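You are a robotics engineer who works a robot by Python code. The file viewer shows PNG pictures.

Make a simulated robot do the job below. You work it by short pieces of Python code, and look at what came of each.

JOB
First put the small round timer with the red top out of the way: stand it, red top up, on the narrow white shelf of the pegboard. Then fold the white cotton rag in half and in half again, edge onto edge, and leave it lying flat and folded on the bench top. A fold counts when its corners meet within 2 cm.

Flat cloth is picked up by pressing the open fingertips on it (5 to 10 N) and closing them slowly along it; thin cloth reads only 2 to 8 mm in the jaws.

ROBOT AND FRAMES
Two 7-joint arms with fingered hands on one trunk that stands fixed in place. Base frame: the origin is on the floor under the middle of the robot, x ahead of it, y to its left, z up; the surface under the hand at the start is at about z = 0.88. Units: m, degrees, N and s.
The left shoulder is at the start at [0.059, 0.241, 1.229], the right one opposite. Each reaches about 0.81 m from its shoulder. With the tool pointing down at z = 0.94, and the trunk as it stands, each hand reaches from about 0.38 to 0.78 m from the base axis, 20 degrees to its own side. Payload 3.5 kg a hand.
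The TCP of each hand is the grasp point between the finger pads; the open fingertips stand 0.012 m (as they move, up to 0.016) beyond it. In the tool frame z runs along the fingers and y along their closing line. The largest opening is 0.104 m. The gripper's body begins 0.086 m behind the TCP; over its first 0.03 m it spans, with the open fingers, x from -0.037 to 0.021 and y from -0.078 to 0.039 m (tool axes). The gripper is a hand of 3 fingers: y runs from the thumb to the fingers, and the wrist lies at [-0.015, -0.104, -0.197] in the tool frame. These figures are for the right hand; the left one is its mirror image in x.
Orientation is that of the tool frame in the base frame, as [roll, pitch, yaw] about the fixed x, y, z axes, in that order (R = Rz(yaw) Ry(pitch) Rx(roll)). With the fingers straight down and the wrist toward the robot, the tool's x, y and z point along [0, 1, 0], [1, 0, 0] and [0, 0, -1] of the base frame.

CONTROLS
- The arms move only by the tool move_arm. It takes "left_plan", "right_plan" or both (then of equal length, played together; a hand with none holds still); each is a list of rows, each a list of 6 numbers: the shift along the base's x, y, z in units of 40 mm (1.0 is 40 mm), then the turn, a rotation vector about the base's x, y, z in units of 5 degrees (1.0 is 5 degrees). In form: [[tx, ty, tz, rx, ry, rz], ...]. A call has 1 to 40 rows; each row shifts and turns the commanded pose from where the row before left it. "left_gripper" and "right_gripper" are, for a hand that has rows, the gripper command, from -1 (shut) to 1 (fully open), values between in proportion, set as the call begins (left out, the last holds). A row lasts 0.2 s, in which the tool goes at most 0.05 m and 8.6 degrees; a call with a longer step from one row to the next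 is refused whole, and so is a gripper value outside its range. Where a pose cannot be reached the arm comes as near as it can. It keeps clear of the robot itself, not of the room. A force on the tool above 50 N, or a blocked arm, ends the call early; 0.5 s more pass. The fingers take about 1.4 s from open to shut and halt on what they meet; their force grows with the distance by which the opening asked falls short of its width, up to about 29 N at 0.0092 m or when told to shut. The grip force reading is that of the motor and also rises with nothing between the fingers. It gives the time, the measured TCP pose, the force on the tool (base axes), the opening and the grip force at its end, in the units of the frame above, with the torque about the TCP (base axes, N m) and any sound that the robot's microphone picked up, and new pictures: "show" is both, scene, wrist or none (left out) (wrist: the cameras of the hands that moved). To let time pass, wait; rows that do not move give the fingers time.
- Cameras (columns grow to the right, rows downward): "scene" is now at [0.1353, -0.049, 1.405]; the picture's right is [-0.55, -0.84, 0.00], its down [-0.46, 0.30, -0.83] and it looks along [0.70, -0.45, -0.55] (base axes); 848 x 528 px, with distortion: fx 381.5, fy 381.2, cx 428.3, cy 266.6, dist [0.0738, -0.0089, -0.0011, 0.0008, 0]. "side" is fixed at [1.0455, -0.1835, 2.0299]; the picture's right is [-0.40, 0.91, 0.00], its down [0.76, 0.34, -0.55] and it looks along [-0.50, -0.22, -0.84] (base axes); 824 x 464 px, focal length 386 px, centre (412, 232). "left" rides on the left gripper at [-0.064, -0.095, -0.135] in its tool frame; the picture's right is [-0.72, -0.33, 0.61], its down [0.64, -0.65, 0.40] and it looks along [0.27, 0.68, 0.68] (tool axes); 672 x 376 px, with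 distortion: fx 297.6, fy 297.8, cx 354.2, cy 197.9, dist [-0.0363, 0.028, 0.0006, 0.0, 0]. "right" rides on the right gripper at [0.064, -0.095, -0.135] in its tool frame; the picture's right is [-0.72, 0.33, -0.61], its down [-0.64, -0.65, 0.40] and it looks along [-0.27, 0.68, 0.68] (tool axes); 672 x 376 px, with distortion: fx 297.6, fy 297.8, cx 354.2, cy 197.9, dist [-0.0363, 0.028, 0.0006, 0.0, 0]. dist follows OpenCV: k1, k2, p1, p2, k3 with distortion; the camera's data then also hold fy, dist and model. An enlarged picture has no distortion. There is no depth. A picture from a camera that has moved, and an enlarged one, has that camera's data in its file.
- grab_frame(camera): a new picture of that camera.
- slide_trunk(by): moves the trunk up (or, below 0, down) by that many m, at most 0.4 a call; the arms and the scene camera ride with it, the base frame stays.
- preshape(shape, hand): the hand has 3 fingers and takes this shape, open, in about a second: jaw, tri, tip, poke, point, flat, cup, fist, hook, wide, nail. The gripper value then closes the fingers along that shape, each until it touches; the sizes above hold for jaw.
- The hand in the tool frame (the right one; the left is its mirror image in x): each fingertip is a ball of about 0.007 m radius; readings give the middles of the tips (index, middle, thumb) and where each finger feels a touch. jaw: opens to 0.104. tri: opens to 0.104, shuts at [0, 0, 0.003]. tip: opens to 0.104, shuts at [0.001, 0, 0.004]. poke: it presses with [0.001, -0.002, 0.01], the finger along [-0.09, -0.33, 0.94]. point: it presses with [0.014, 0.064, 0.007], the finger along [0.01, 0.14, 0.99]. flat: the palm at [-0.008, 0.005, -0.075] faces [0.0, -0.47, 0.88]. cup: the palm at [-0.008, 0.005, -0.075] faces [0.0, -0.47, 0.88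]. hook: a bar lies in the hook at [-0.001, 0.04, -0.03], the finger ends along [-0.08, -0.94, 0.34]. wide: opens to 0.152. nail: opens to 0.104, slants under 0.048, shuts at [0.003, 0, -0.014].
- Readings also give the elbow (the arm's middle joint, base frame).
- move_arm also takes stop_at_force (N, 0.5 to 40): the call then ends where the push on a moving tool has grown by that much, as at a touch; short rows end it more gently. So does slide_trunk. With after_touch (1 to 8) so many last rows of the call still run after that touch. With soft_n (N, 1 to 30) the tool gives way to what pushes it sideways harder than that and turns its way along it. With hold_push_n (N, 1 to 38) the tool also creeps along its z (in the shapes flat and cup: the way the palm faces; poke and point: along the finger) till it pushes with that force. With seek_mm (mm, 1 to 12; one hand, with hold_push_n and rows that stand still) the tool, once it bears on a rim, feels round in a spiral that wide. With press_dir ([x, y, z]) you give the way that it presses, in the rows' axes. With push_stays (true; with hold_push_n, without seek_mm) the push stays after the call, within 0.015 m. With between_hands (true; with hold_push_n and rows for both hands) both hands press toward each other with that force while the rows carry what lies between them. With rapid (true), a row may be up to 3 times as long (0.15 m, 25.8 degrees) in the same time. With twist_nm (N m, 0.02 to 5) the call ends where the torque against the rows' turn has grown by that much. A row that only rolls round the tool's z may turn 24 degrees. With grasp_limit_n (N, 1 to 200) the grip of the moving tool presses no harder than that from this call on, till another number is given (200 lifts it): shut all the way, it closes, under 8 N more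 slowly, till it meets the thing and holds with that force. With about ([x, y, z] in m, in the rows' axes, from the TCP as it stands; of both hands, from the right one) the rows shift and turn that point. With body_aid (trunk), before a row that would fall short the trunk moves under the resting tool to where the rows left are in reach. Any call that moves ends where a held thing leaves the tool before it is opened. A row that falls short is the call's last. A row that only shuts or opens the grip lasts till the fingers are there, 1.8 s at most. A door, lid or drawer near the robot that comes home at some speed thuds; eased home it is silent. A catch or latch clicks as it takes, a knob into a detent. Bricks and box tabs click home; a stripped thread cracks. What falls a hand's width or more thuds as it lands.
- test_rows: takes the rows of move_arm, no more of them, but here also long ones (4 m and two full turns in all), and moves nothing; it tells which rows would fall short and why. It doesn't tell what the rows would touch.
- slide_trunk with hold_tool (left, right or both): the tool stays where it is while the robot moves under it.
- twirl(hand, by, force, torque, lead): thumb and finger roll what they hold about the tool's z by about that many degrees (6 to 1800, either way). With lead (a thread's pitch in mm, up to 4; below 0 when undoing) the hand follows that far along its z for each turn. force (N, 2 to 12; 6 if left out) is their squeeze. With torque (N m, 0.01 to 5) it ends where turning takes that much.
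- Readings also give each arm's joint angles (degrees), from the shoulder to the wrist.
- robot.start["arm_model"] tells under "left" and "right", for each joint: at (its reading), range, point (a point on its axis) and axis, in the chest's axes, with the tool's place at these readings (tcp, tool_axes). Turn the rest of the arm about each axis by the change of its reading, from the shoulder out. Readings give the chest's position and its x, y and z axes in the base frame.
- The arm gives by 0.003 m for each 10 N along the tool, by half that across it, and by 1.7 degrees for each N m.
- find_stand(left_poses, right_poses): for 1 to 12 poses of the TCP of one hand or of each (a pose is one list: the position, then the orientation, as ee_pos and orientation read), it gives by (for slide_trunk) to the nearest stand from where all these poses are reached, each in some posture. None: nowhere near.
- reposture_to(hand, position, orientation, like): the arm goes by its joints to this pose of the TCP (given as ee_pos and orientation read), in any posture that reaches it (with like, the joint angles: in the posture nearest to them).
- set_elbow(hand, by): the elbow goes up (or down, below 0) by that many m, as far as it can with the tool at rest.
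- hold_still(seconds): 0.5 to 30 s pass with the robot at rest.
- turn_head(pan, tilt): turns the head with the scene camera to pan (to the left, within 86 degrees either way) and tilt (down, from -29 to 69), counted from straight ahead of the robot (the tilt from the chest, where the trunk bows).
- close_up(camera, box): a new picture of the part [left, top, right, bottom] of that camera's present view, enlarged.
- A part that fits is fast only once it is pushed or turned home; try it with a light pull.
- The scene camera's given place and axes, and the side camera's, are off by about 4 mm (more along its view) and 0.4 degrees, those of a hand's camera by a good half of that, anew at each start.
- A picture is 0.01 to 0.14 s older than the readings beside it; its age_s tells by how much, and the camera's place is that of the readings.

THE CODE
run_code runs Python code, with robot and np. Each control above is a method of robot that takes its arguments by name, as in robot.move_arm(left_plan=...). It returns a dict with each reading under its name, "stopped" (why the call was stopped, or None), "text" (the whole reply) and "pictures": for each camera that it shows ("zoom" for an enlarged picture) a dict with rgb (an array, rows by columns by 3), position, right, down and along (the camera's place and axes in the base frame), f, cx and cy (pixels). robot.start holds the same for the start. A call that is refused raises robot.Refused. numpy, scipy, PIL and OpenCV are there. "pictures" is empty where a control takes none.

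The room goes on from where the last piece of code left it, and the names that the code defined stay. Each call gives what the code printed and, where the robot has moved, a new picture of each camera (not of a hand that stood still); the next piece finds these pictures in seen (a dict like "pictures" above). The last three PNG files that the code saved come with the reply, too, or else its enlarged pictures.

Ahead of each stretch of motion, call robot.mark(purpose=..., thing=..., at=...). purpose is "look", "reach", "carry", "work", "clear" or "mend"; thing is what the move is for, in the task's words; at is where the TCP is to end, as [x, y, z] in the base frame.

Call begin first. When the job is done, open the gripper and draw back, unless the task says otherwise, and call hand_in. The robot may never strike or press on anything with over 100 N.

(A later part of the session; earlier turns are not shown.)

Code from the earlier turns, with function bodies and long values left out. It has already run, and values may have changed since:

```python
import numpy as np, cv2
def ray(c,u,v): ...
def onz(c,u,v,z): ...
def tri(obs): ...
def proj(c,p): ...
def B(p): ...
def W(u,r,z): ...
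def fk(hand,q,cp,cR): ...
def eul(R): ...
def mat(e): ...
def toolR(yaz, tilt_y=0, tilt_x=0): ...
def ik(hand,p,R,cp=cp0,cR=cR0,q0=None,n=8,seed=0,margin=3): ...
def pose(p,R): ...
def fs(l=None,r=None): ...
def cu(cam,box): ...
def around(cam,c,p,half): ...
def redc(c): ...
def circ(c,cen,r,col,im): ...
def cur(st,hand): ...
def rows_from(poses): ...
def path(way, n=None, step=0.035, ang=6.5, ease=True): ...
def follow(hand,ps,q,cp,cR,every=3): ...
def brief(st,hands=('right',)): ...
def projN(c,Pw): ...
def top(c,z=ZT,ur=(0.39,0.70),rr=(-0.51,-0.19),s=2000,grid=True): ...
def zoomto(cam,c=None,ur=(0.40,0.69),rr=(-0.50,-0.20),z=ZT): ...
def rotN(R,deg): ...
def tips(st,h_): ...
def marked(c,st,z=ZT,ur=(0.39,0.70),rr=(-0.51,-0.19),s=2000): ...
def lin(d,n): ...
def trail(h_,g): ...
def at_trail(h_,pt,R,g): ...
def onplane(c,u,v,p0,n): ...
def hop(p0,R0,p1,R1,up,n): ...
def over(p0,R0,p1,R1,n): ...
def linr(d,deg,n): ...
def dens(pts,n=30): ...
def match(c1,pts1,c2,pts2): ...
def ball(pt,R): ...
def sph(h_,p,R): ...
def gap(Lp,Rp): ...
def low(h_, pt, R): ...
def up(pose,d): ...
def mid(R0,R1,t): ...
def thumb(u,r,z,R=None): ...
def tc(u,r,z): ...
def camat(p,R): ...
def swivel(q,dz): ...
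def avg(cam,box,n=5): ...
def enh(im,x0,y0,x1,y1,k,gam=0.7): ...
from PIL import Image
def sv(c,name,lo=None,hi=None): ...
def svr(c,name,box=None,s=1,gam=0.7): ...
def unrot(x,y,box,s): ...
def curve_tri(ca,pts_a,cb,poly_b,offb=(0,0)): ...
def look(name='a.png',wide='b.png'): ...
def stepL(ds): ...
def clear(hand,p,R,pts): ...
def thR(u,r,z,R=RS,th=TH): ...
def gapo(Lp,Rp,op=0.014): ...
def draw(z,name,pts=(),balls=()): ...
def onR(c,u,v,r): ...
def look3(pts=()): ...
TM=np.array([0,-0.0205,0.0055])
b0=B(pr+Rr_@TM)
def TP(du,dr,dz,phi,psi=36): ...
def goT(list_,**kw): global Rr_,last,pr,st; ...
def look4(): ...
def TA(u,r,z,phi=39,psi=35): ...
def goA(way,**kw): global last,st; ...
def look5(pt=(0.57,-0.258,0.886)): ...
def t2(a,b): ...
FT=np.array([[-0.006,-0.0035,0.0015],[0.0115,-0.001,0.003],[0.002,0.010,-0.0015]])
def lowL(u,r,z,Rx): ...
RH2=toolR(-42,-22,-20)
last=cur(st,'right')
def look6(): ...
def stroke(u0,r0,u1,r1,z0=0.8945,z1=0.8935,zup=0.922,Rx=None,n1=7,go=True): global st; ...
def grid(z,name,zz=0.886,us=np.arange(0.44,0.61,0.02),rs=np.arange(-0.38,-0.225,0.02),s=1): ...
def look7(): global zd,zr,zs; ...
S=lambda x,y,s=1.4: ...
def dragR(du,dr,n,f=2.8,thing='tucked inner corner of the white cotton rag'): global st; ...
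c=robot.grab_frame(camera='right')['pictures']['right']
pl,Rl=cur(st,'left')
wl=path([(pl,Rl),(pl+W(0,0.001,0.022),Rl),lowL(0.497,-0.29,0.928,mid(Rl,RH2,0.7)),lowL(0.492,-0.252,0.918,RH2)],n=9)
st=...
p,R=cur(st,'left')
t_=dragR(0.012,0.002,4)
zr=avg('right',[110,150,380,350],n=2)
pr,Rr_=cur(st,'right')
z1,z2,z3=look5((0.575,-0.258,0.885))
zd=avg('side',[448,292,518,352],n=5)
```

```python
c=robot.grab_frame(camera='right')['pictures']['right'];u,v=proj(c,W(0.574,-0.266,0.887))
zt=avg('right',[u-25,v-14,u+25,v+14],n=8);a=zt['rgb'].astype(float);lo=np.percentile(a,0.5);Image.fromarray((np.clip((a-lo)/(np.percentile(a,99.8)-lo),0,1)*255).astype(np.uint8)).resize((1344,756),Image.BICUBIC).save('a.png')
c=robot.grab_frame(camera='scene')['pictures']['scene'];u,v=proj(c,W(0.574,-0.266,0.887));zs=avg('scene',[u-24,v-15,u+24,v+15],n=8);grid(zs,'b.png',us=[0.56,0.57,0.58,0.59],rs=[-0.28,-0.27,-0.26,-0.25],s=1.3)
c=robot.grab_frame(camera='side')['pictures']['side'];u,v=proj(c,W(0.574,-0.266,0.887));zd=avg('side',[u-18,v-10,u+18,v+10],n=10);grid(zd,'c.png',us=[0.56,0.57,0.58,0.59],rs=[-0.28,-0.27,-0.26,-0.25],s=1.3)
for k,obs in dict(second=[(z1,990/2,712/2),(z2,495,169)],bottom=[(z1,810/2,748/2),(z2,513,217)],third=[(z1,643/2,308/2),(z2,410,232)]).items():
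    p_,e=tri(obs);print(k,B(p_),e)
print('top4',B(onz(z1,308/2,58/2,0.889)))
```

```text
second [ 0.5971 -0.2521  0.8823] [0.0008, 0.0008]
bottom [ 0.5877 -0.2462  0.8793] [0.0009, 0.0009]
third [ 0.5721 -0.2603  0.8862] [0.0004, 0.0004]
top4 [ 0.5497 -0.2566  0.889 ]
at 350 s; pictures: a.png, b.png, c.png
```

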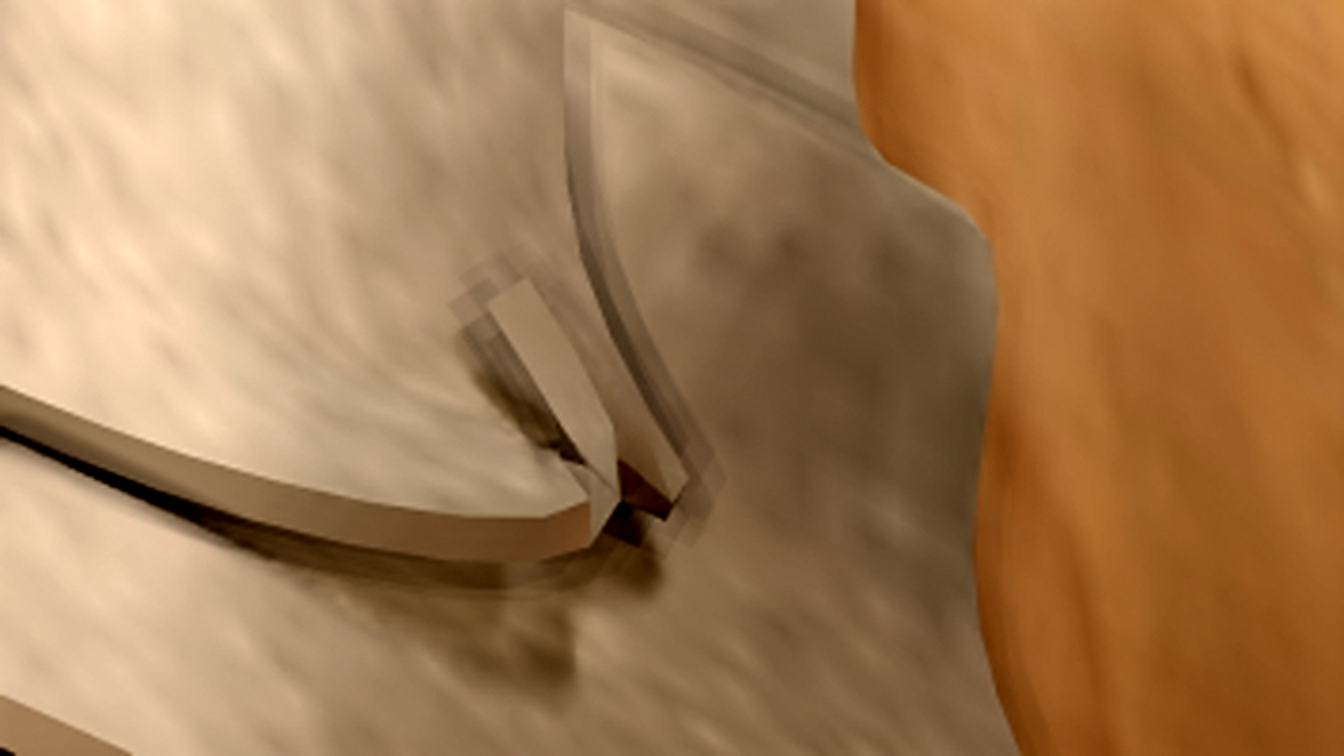

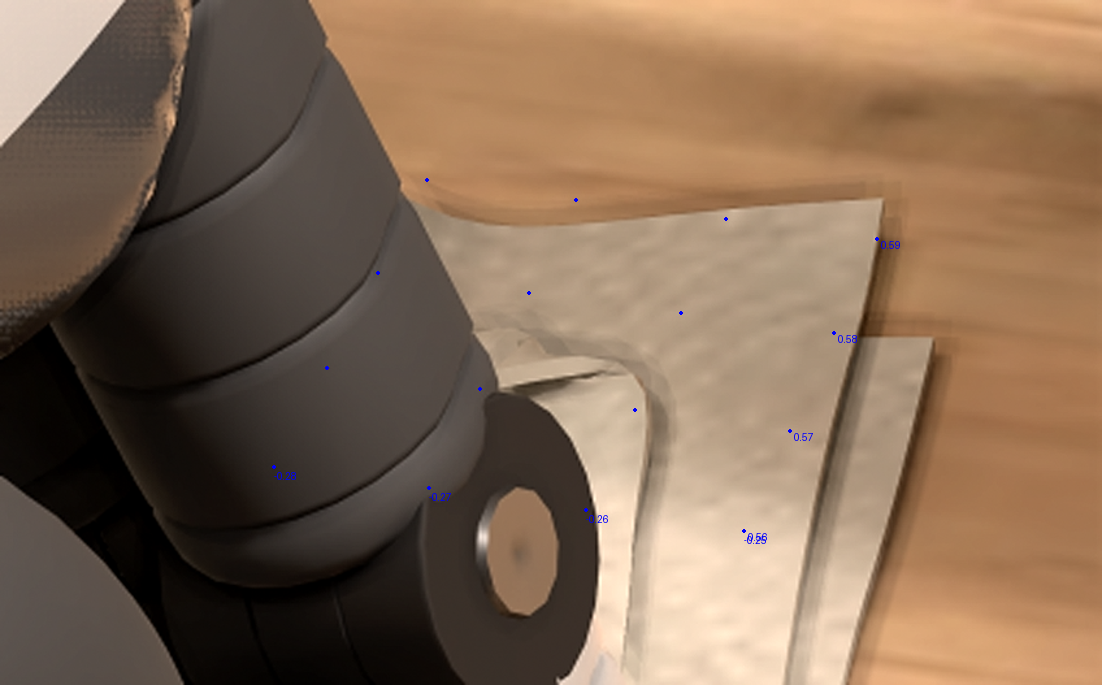

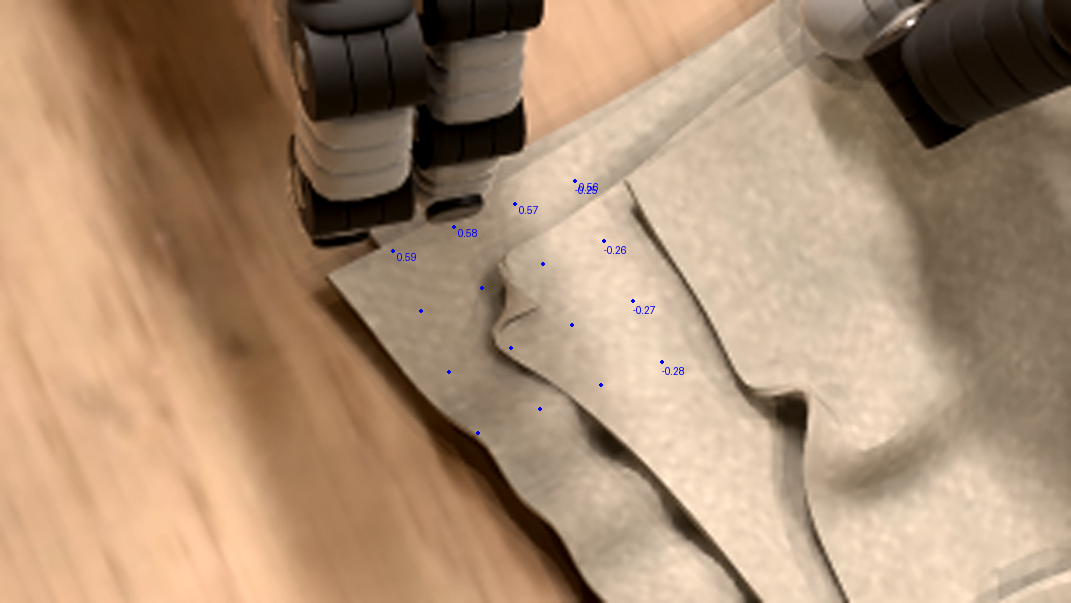

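```python
way=path([last,TA(0.574,-0.255,0.904,39,38),TA(0.562,-0.278,0.899,39,39)],n=5)+[TA(*x,39,39) for x in ((0.5615,-0.279,0.893),(0.563,-0.2775,0.8903),(0.566,-0.2748,0.890),(0.5685,-0.2725,0.8908),(0.571,-0.270,0.8925),(0.574,-0.2672,0.8935),(0.577,-0.2642,0.893),(0.580,-0.261,0.8915),(0.583,-0.257,0.893),(0.586,-0.245,0.900),(0.587,-0.232,0.903))]
print(min(gapo(cur(st,'left'),w_) for w_ in way))
goA(way)
def tipview(pt=(0.576,-0.264,0.887)):
    c=robot.grab_frame(camera='right')['pictures']['right'];u,v=proj(c,W(*pt))
    zt=avg('right',[u-40,v-22,u+40,v+22],n=5);a=zt['rgb'].astype(float);lo=np.percentile(a,0.5);Image.fromarray((np.clip((a-lo)/(np.percentile(a,99.8)-lo),0,1)**0.8*255).astype(np.uint8)).resize((1344,756),Image.BICUBIC).save('a.png')
    c=robot.grab_frame(camera='side')['pictures']['side'];u,v=proj(c,W(*pt));zd=avg('side',[u-18,v-10,u+18,v+10],n=8);grid(zd,'c.png',us=[0.56,0.57,0.58,0.59],rs=[-0.28,-0.27,-0.26,-0.25],s=1.3)
    return zt,zd
zt,zd=tipview()
```

```text
0.019
t 353.9 stopped None
right {'ee_pos': [0.5905, -0.2447, 0.9162], 'orientation': [141.0, 0.5, 128.9], 'ft_force': [0.1, -0.1, -0.3], 'grip_width': 0.0254, 'gripper_force': 0.1, 'fingertips': [[0.0059, 0.0188, 0.0035], [-0.0109, 0.0201, 0.0037], [-0.0002, -0.0197, 0.0033]], 'joint angles': [155.5, 75.3, -147.9, 119.4, 51.3, 1.4, 42.0], 'elbow': [0.2111, -0.5254, 1.0761]}
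thumb [ 0.5894 -0.2321  0.899 ] left force [0.4, -0.7, 6.4]
at 356 s; pictures: scene, right, side, a.png, c.png
```

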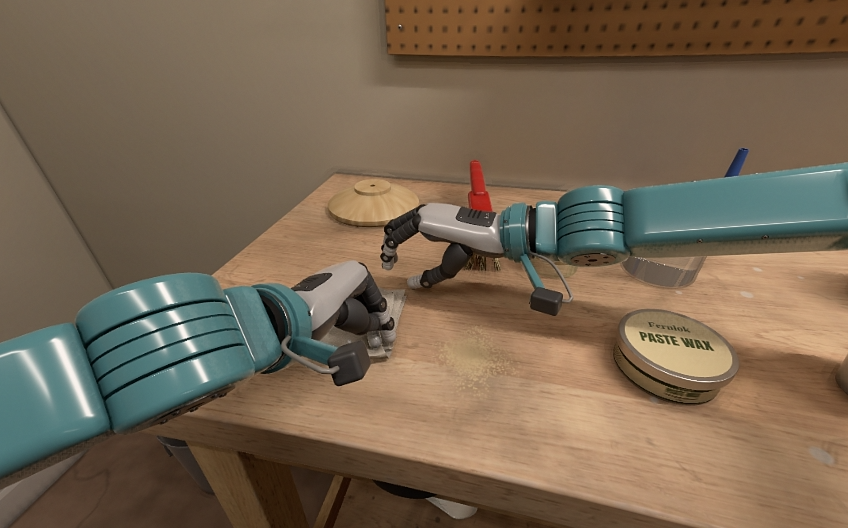

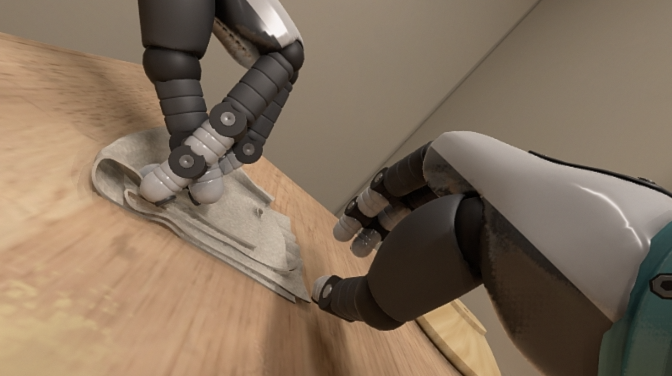

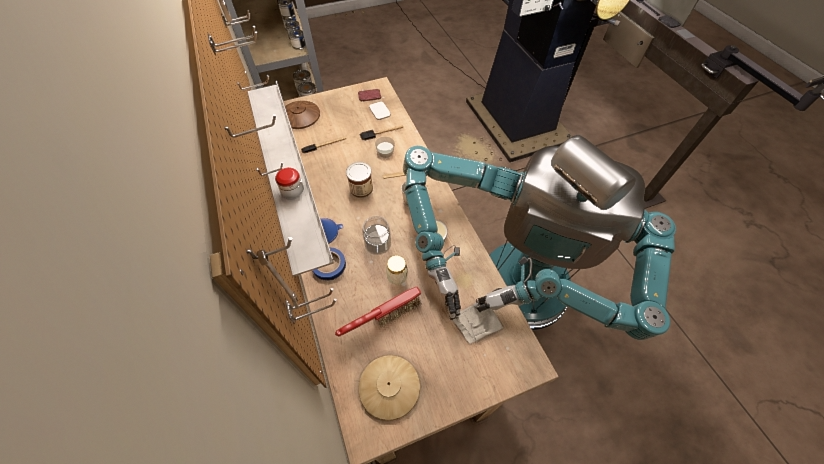

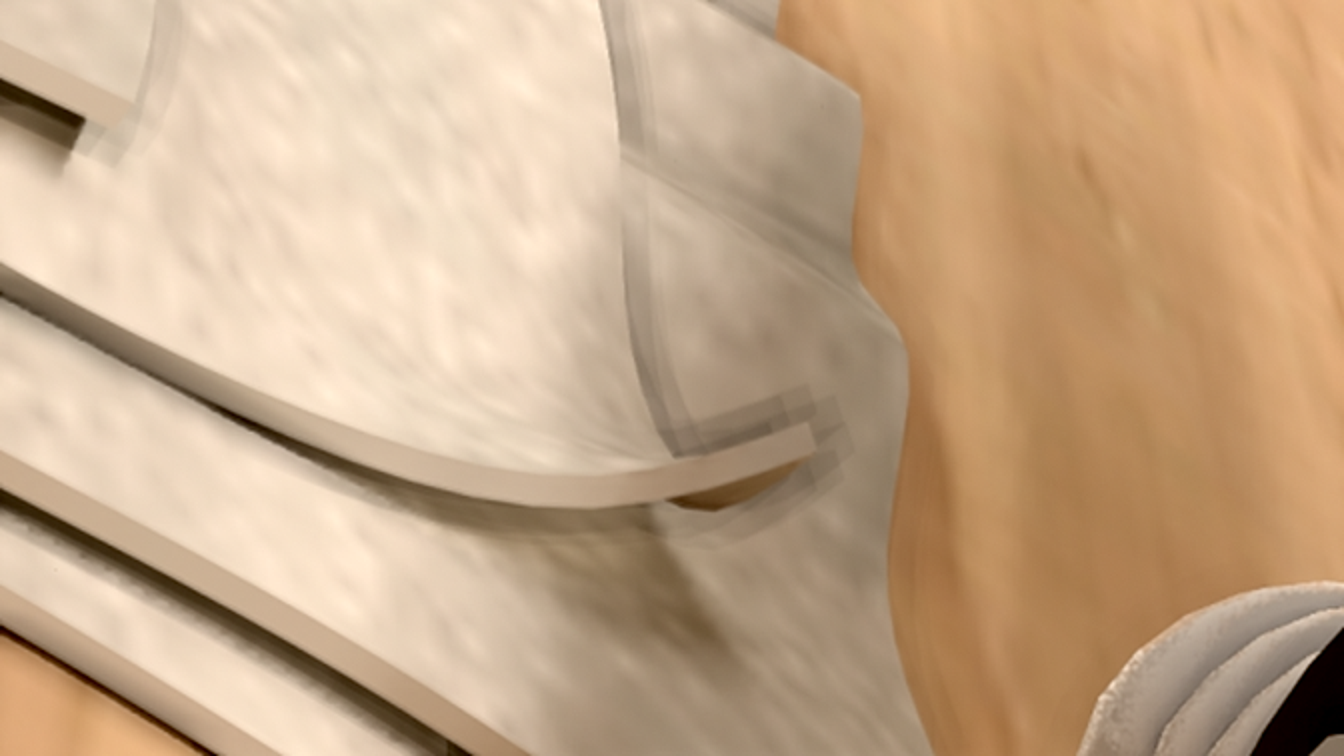

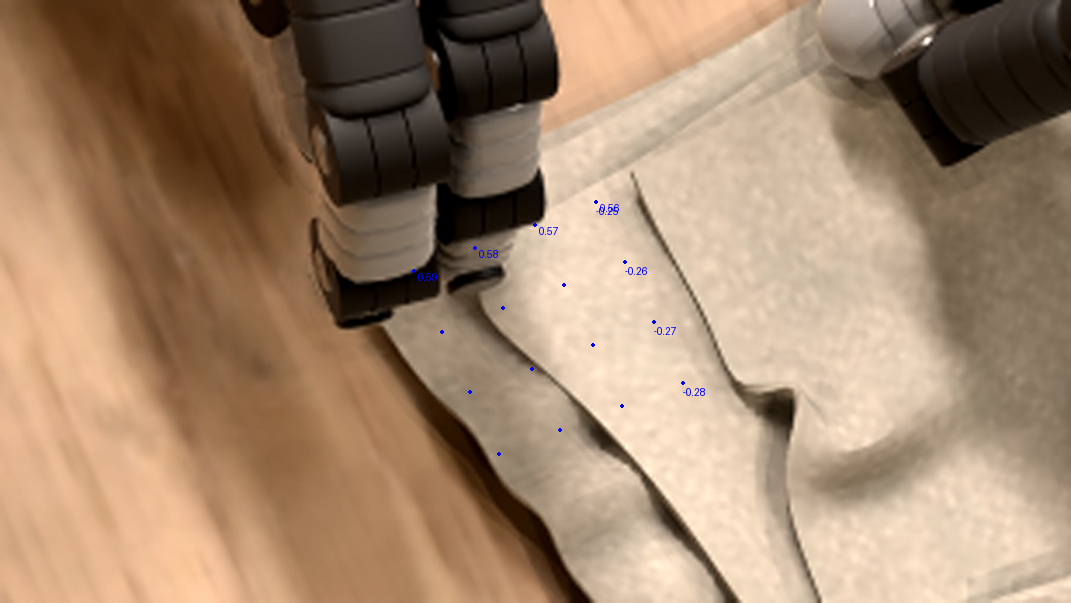

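```python
pl,Rl=cur(st,'left');RL1=toolR(-45,-10,-5)
wl=path([(pl,Rl),(pl+W(-0.001,-0.001,0.022),Rl),lowL(0.505,-0.31,0.935,mid(Rl,RL1,0.7)),lowL(0.515,-0.358,0.935,RL1)],n=9)
print(min(gapo(a,cur(st,'right')) for a in wl))
robot.mark(purpose='mend',thing='left corner of the top half of the white cotton rag',at=[float(x) for x in wl[-1][0]])
st=robot.move_arm(left_plan=rows_from(wl));brief(st,('left','right'))
zs=avg('scene',[265,272,425,382],n=3);grid(zs,'a.png',s=1.4)
zr=avg('right',[80,110,350,320],n=2);grid(zr,'c.png',us=[0.5],rs=[-0.2],s=1.6)
c=robot.grab_frame(camera='left')['pictures']['left'];u,v=proj(c,W(0.545,-0.31,0.89));zl=avg('left',[u-130,v-73,u+130,v+73],n=3);grid(zl,'b.png',us=[0.5],rs=[-0.2],s=1.6)
zd=avg('side',[448,292,518,352],n=5)
```

```text
0.04
t 358.7 stopped None
left {'ee_pos': [0.61, -0.1177, 0.939], 'orientation': [175.2, 10.1, 44.9], 'ft_force': [-0.2, -0.5, 0.4], 'grip_width': 0.0, 'gripper_force': 29.1, 'fingertips': [[-0.0057, 0.0, 0.0028], [0.0101, -0.007, -0.0012], [0.0019, 0.0137, -0.0041]], 'joint angles': [113.8, 5.8, -79.6, 73.1, 83.2, -60.3, 28.3], 'elbow': [0.4333, 0.2451, 1.0638]}
right {'ee_pos': [0.5909, -0.2449, 0.9158], 'orientation': [141.2, 0.4, 128.9], 'ft_force': [-1.0, 0.0, -0.3], 'grip_width': 0.0254, 'gripper_force': 0.0, 'fingertips': [[0.0059, 0.0188, 0.0035], [-0.0109, 0.0201, 0.0037], [-0.0002, -0.0197, 0.0033]], 'joint angles': [155.4, 75.3, -147.8, 119.3, 46.3, 1.4, 47.1], 'elbow': [0.2111, -0.5254, 1.0761]}
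at 362 s; pictures: scene, left, side, a.png, c.png, b.png
```

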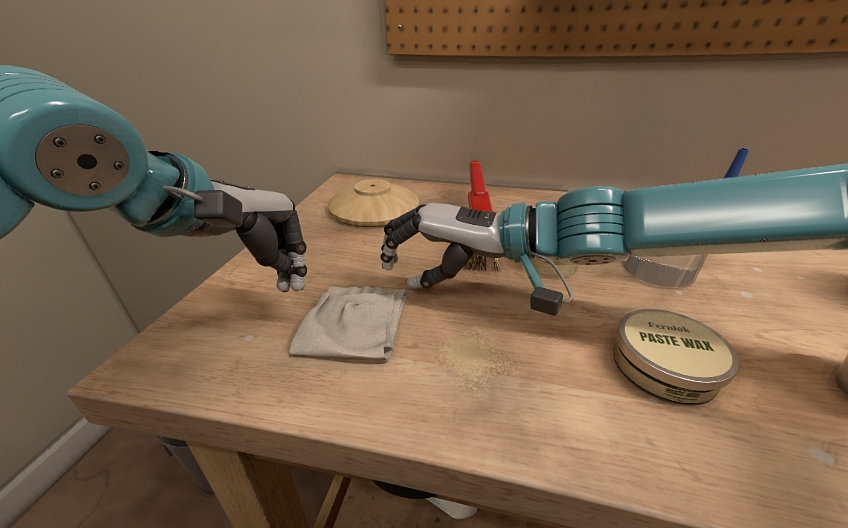

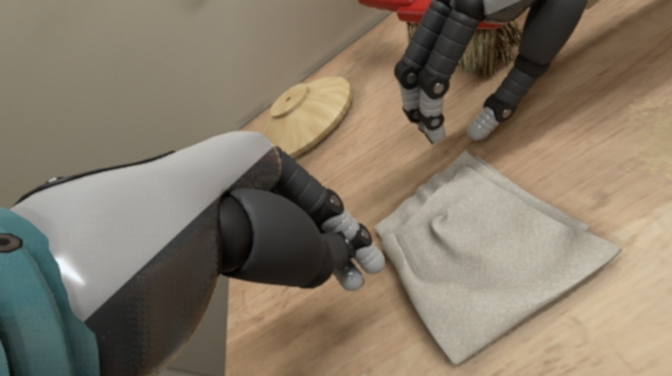

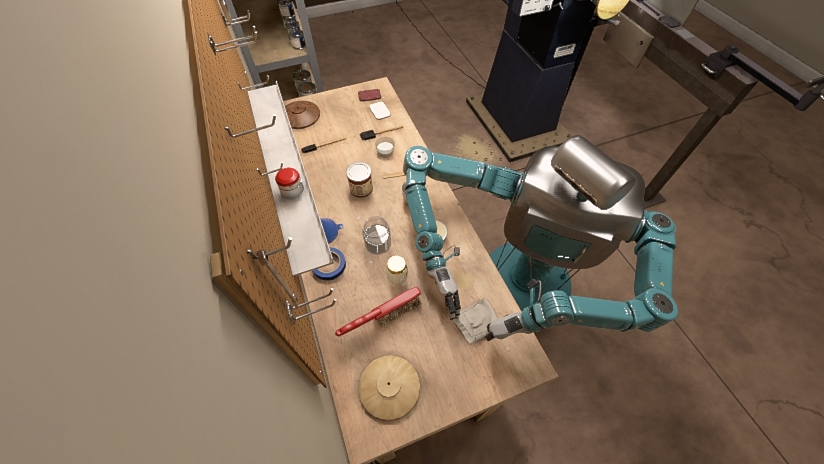

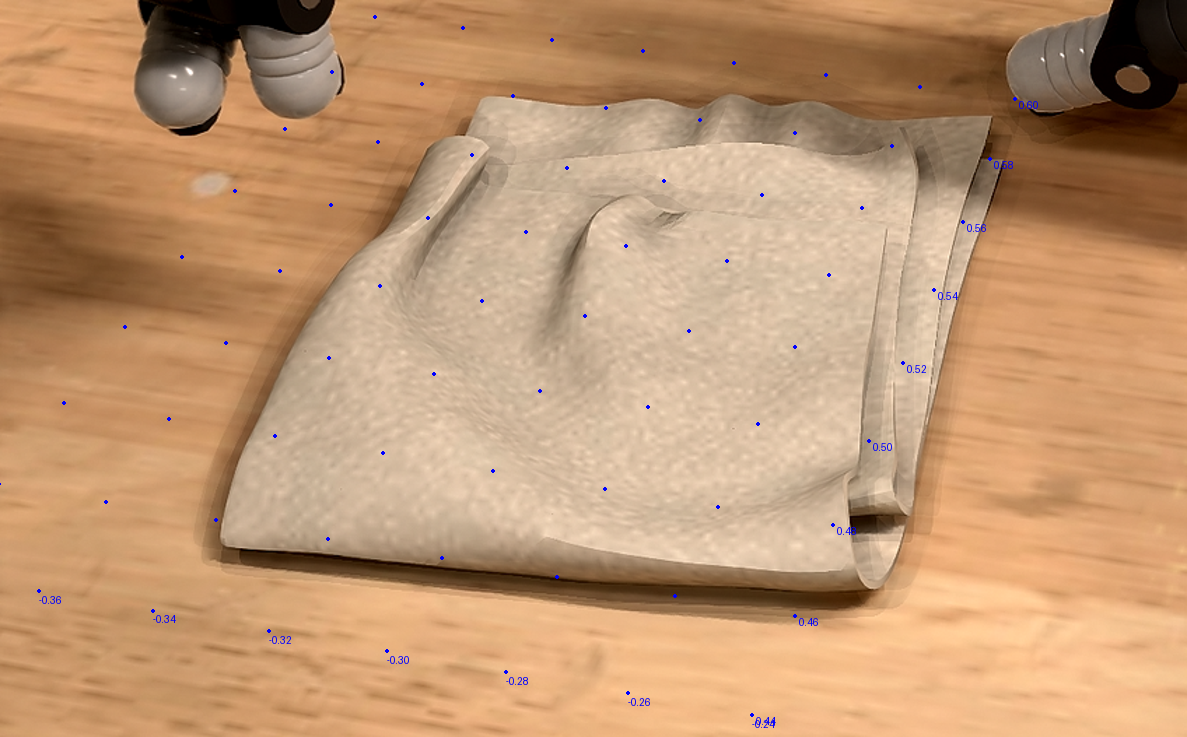

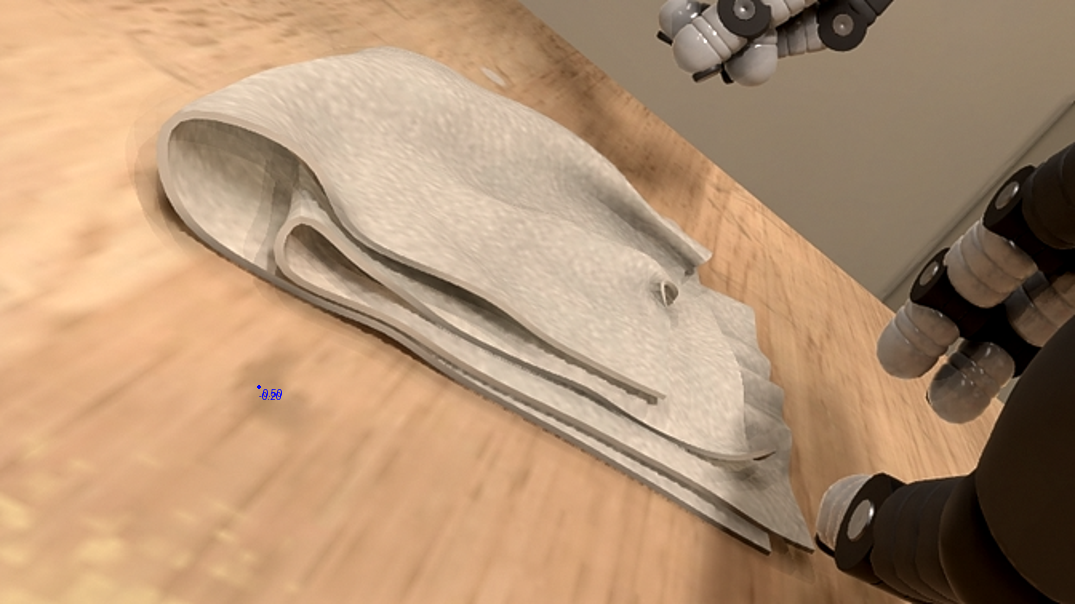

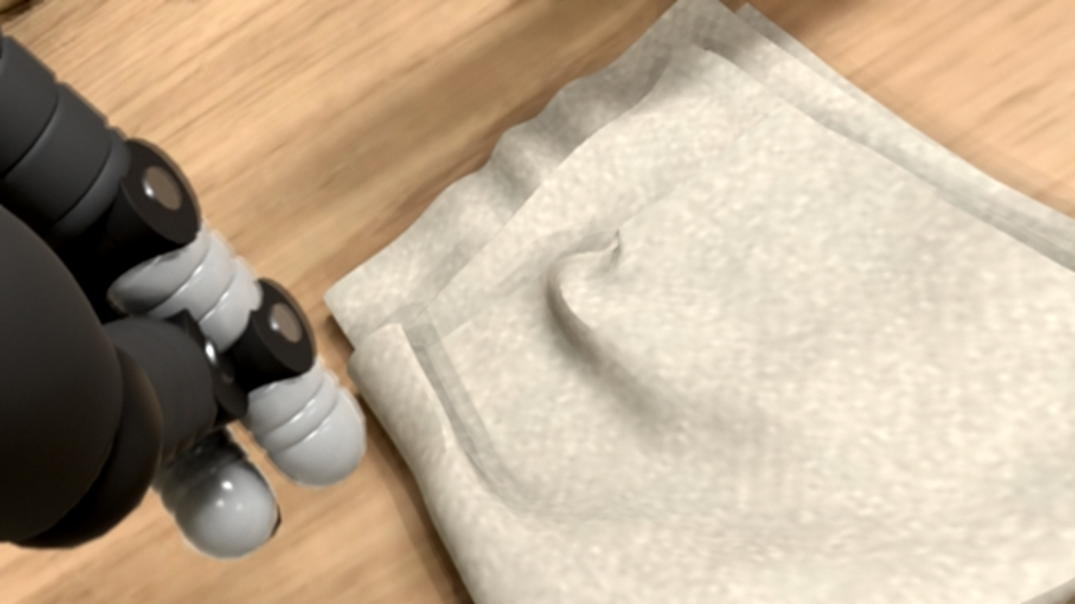

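```python
import inspect
print(brief(st,['left','right']))
```

```text
t 358.7 stopped None
left {'ee_pos': [0.61, -0.1177, 0.939], 'orientation': [175.2, 10.1, 44.9], 'ft_force': [-0.2, -0.5, 0.4], 'grip_width': 0.0, 'gripper_force': 29.1, 'fingertips': [[-0.0057, 0.0, 0.0028], [0.0101, -0.007, -0.0012], [0.0019, 0.0137, -0.0041]], 'joint angles': [113.8, 5.8, -79.6, 73.1, 83.2, -60.3, 28.3], 'elbow': [0.4333, 0.2451, 1.0638]}
right {'ee_pos': [0.5909, -0.2449, 0.9158], 'orientation': [141.2, 0.4, 128.9], 'ft_force': [-1.0, 0.0, -0.3], 'grip_width': 0.0254, 'gripper_force': 0.0, 'fingertips': [[0.0059, 0.0188, 0.0035], [-0.0109, 0.0201, 0.0037], [-0.0002, -0.0197, 0.0033]], 'joint angles': [155.4, 75.3, -147.8, 119.3, 46.3, 1.4, 47.1], 'elbow': [0.2111, -0.5254, 1.0761]}
None
at 362 s; pictures: none, as the robot has not moved
```

```python
look7()
```

```text
at 367 s; pictures: a.png, b.png, c.png
```

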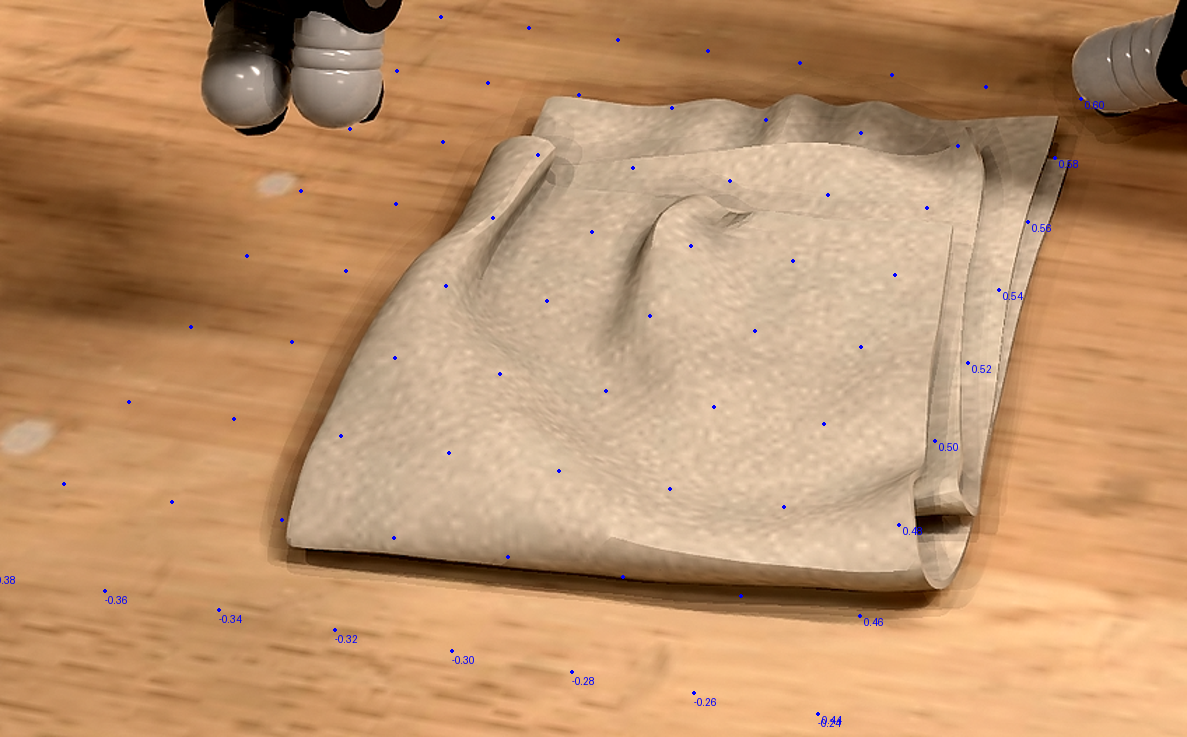

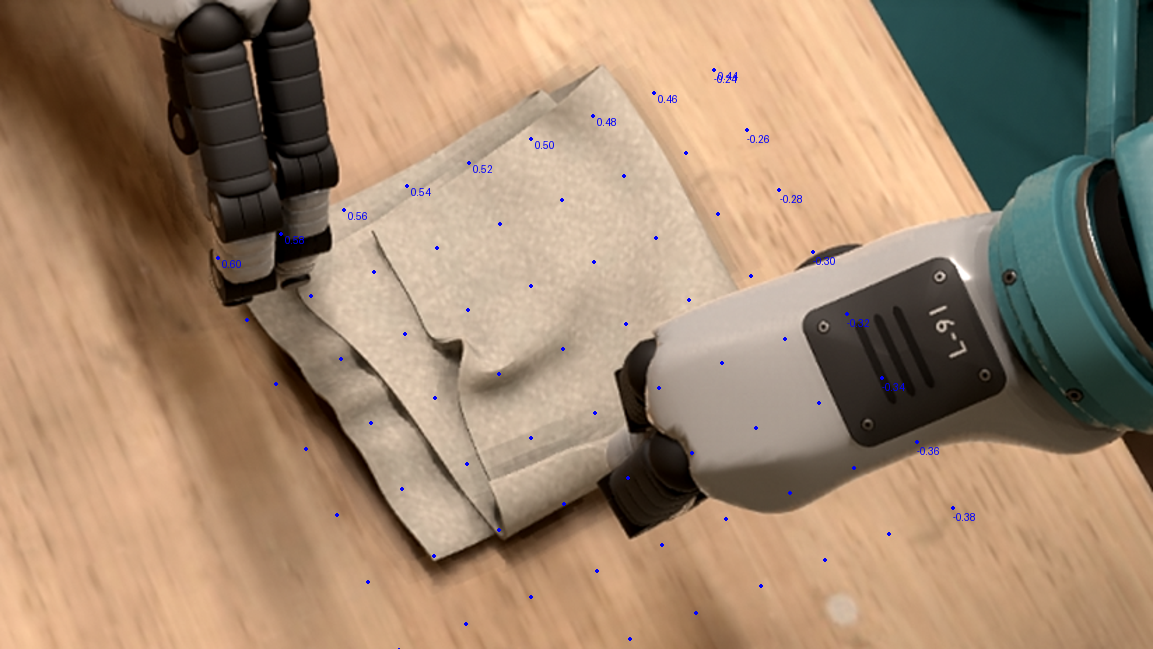

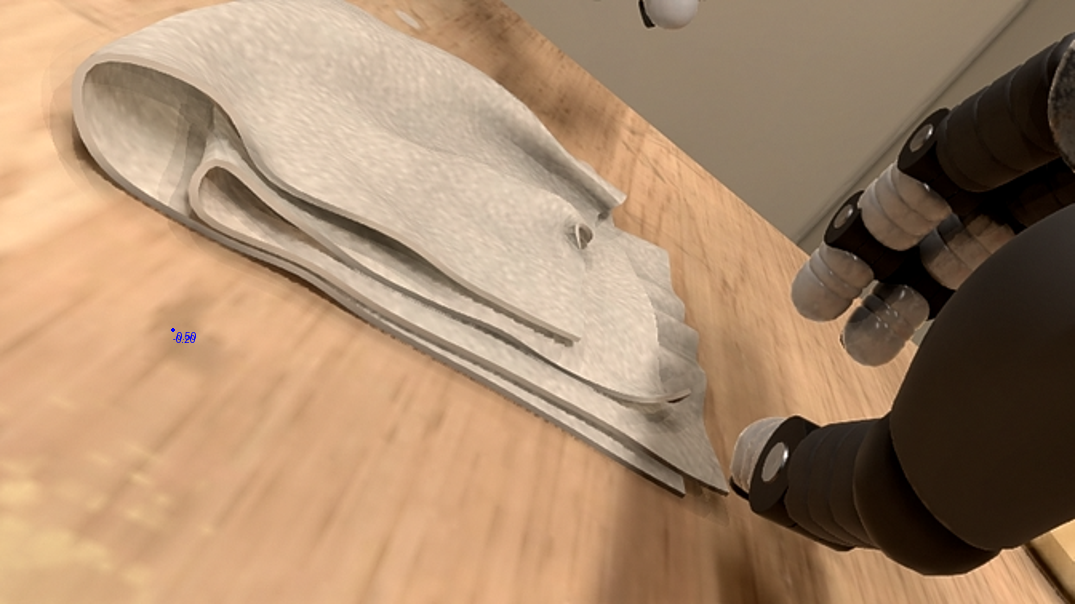

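```python
pt=W(0.55,-0.34,0.89)
c=robot.grab_frame(camera='left')['pictures']['left'];u,v=proj(c,pt);print(u,v,B(c['position']))
zl=avg('left',[u-110,v-62,u+110,v+62],n=3);grid(zl,'a.png',us=[0.52,0.54,0.56,0.58],rs=[-0.36,-0.34,-0.32],s=1.8)
c=robot.grab_frame(camera='scene')['pictures']['scene'];u,v=proj(c,pt);print(B(c['position']))
zs=avg('scene',[u-40,v-25,u+40,v+25],n=4);grid(zs,'b.png',us=[0.52,0.54,0.56,0.58],rs=[-0.36,-0.34,-0.32],s=1.4)
c=robot.grab_frame(camera='right')['pictures']['right'];u,v=proj(c,pt);print(B(c['position']))
zr=avg('right',[u-50,v-28,u+50,v+28],n=4);grid(zr,'c.png',us=[0.52,0.54,0.56,0.58],rs=[-0.36,-0.34,-0.32],s=1.8)
```

```text
390.3104415940032 244.55483352357209 [ 0.4101 -0.3079  1.0743]
[ 0.196  -0.1267  1.1977]
[ 0.5095 -0.0936  0.964 ]
at 372 s; pictures: a.png, b.png, c.png
```

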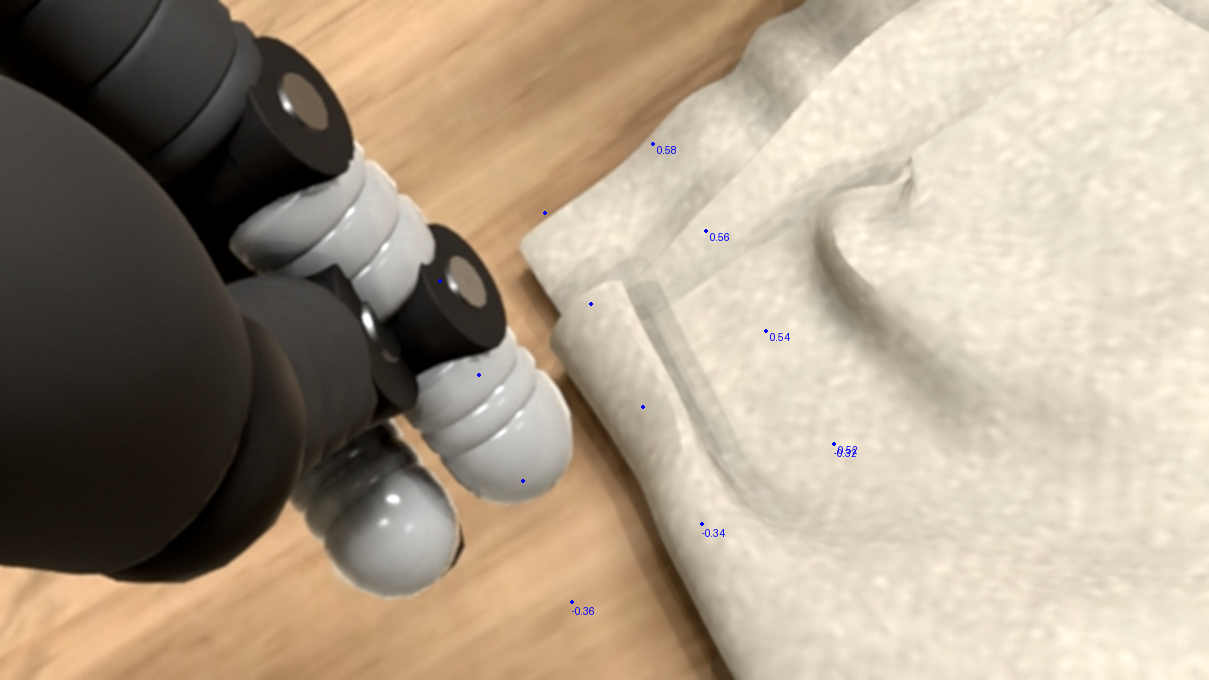

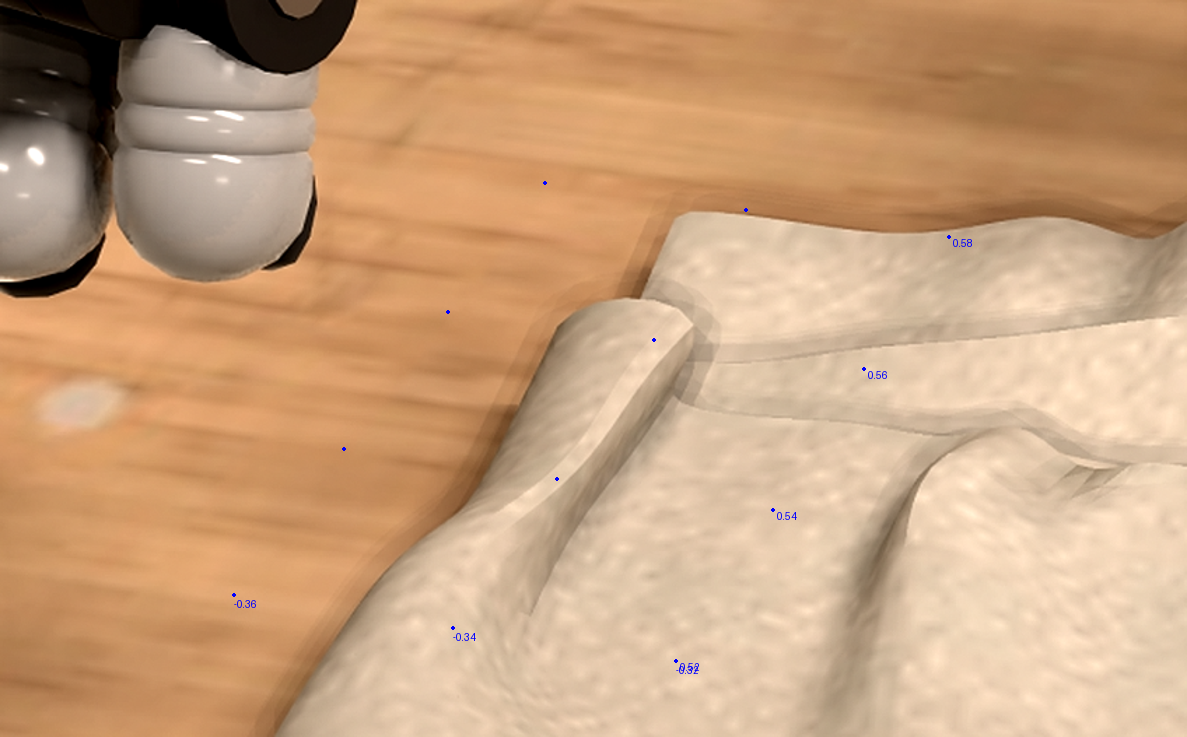

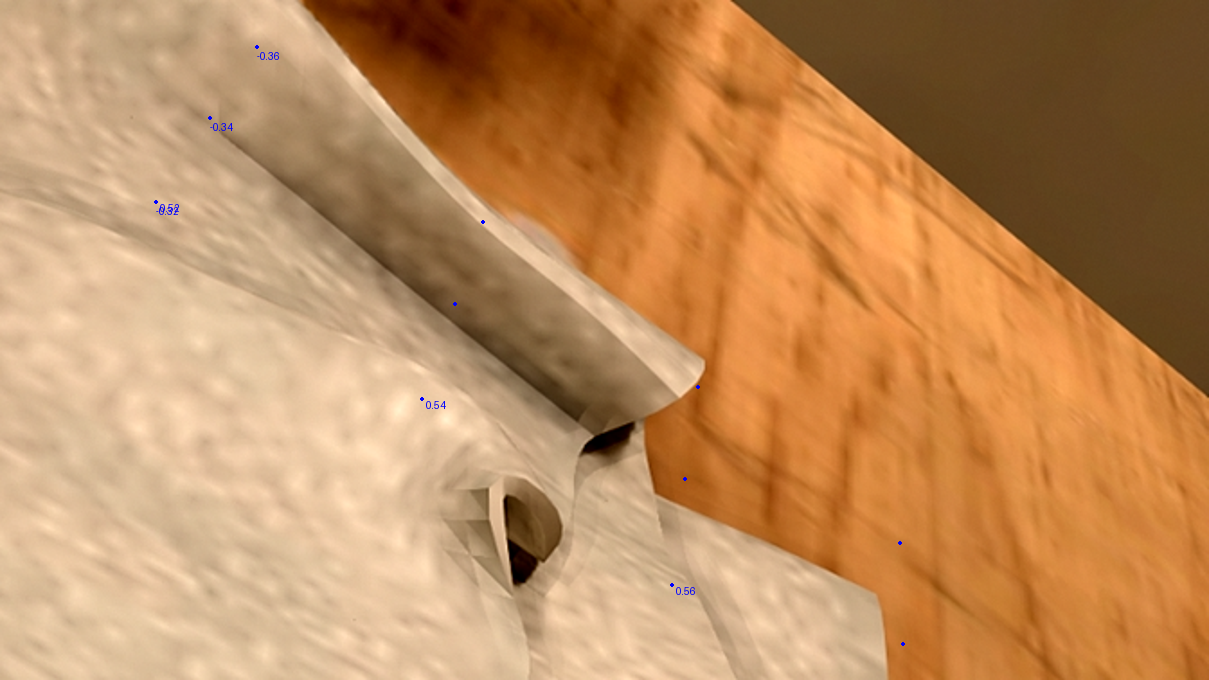

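```python
p,r=tri([(zs,693/1.4,322/1.4),(zl,625/1.8,283/1.8),(zr,680/1.8,397/1.8)]);print('tube right top',B(p),r)
p,r=tri([(zs,630/1.4,298/1.4),(zl,590/1.8,287/1.8),(zr,704/1.8,365/1.8)]);print('tube top',B(p),r)
p,r=tri([(zs,683/1.4,213/1.4),(zl,521/1.8,243/1.8),(zr,878/1.8,596/1.8)]);print('lowL',B(p),r)
z1,z2,z3=look5((0.572,-0.25,0.887))
print(TM,b0,FT)
```

```text
tube right top [ 0.5546 -0.333   0.8928] [0.0004, 0.0001, 0.0003]
tube top [ 0.5553 -0.3381  0.8944] [0.0007, 0.0008, 0.0005]
lowL [ 0.5777 -0.3454  0.8861] [0.0003, 0.0003, 0.0001]
[ 0.     -0.0205  0.0055] [ 0.4943 -0.2171  0.8869] [[-0.006  -0.0035  0.0015]
 [ 0.0115 -0.001   0.003 ]
 [ 0.002   0.01   -0.0015]]
at 377 s; pictures: a.png, b.png, c.png
```

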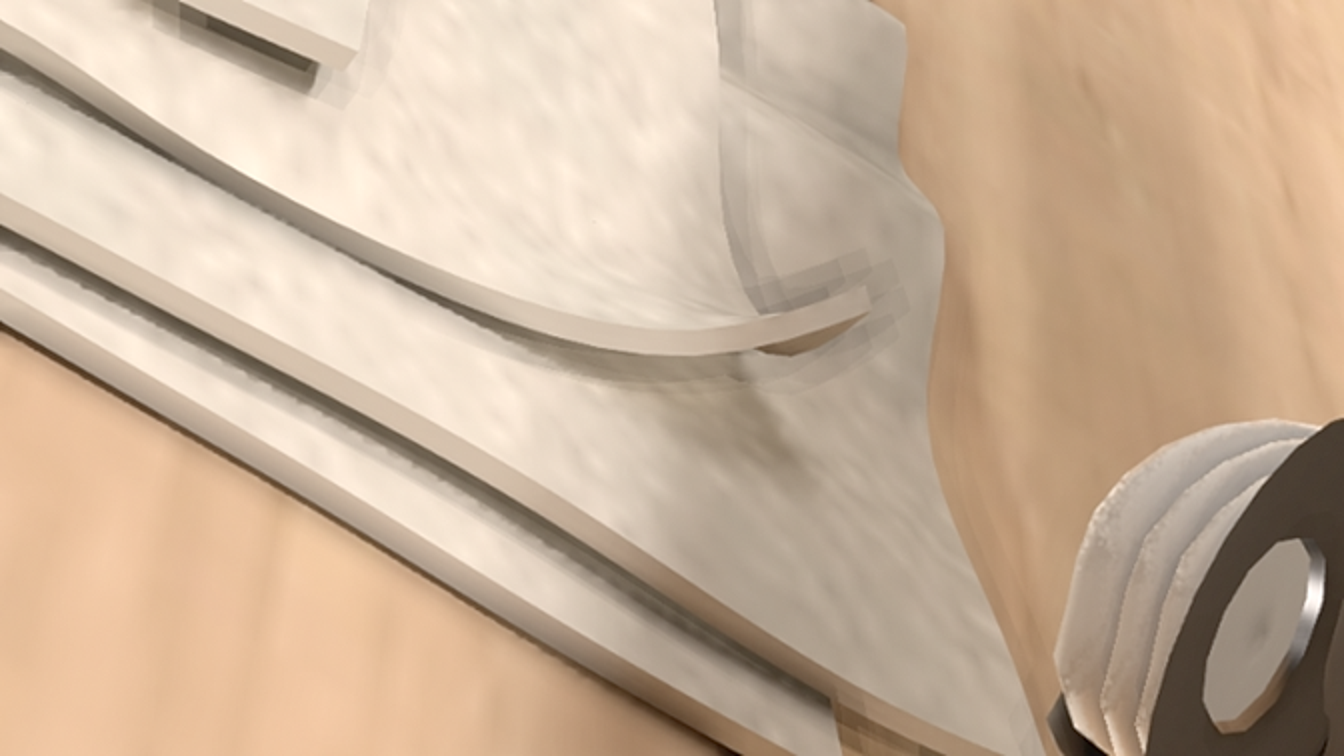

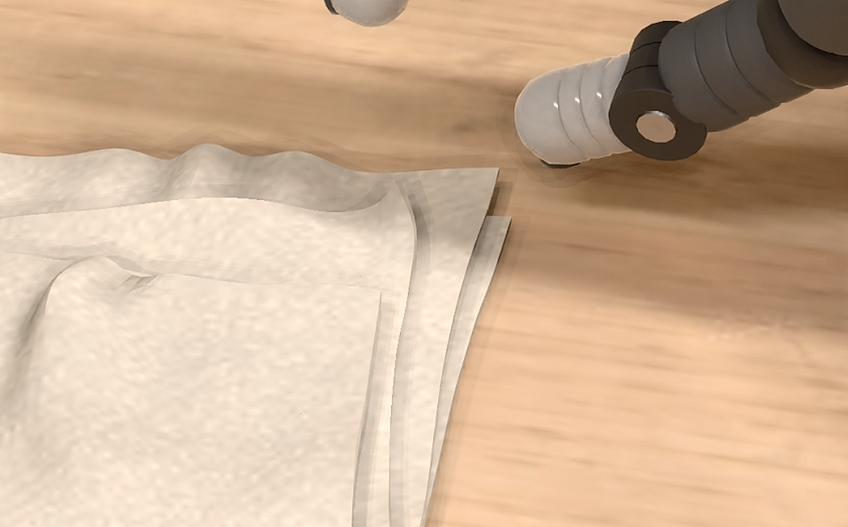

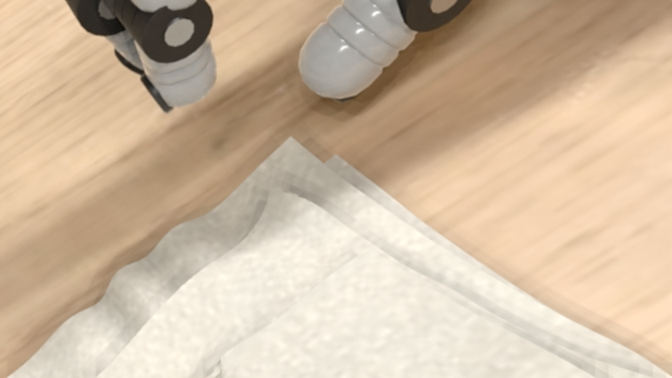

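```python
print(z1['rgb'].shape,z2['rgb'].shape,z3['rgb'].shape)
C={}
C[1]=tri([(z1,836/2,755/2),(z2,511,217),(z3,337,155)])
C[2]=tri([(z2,499,168),(z3,291,137)])
C[3]=tri([(z1,866/2,298/2),(z2,394,178),(z3,273,190)])
C[4]=tri([(z1,358/2,58/2),(z2,381,291),(z3,367,250)])
for k in C: print(k,B(C[k][0]),C[k][1])
for a,b in [(600,320),(650,342),(500,313),(750,333)]:
    print((a,b),B(onR(z1,a/2,b/2,-0.251)))
p,R=cur(st,'right');print([B(p+R@np.array(t)) for t in st['right_fingertips']])
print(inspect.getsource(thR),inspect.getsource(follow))
```

```text
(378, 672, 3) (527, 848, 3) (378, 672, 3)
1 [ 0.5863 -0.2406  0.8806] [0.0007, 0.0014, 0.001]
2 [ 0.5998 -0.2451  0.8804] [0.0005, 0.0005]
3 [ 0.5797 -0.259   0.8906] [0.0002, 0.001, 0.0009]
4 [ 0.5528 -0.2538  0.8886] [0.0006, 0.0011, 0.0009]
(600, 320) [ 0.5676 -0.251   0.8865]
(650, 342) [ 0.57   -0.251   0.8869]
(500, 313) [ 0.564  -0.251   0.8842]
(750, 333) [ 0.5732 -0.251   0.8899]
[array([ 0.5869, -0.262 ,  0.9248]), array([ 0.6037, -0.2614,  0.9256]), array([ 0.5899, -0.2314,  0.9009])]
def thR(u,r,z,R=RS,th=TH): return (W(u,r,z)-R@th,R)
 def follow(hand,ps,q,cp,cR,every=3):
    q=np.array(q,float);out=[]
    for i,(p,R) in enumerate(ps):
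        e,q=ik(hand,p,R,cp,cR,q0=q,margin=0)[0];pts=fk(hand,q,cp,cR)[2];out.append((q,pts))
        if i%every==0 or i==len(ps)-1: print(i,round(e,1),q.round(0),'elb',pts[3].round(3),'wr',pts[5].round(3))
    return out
at 377 s; pictures: none, as the robot has not moved
```

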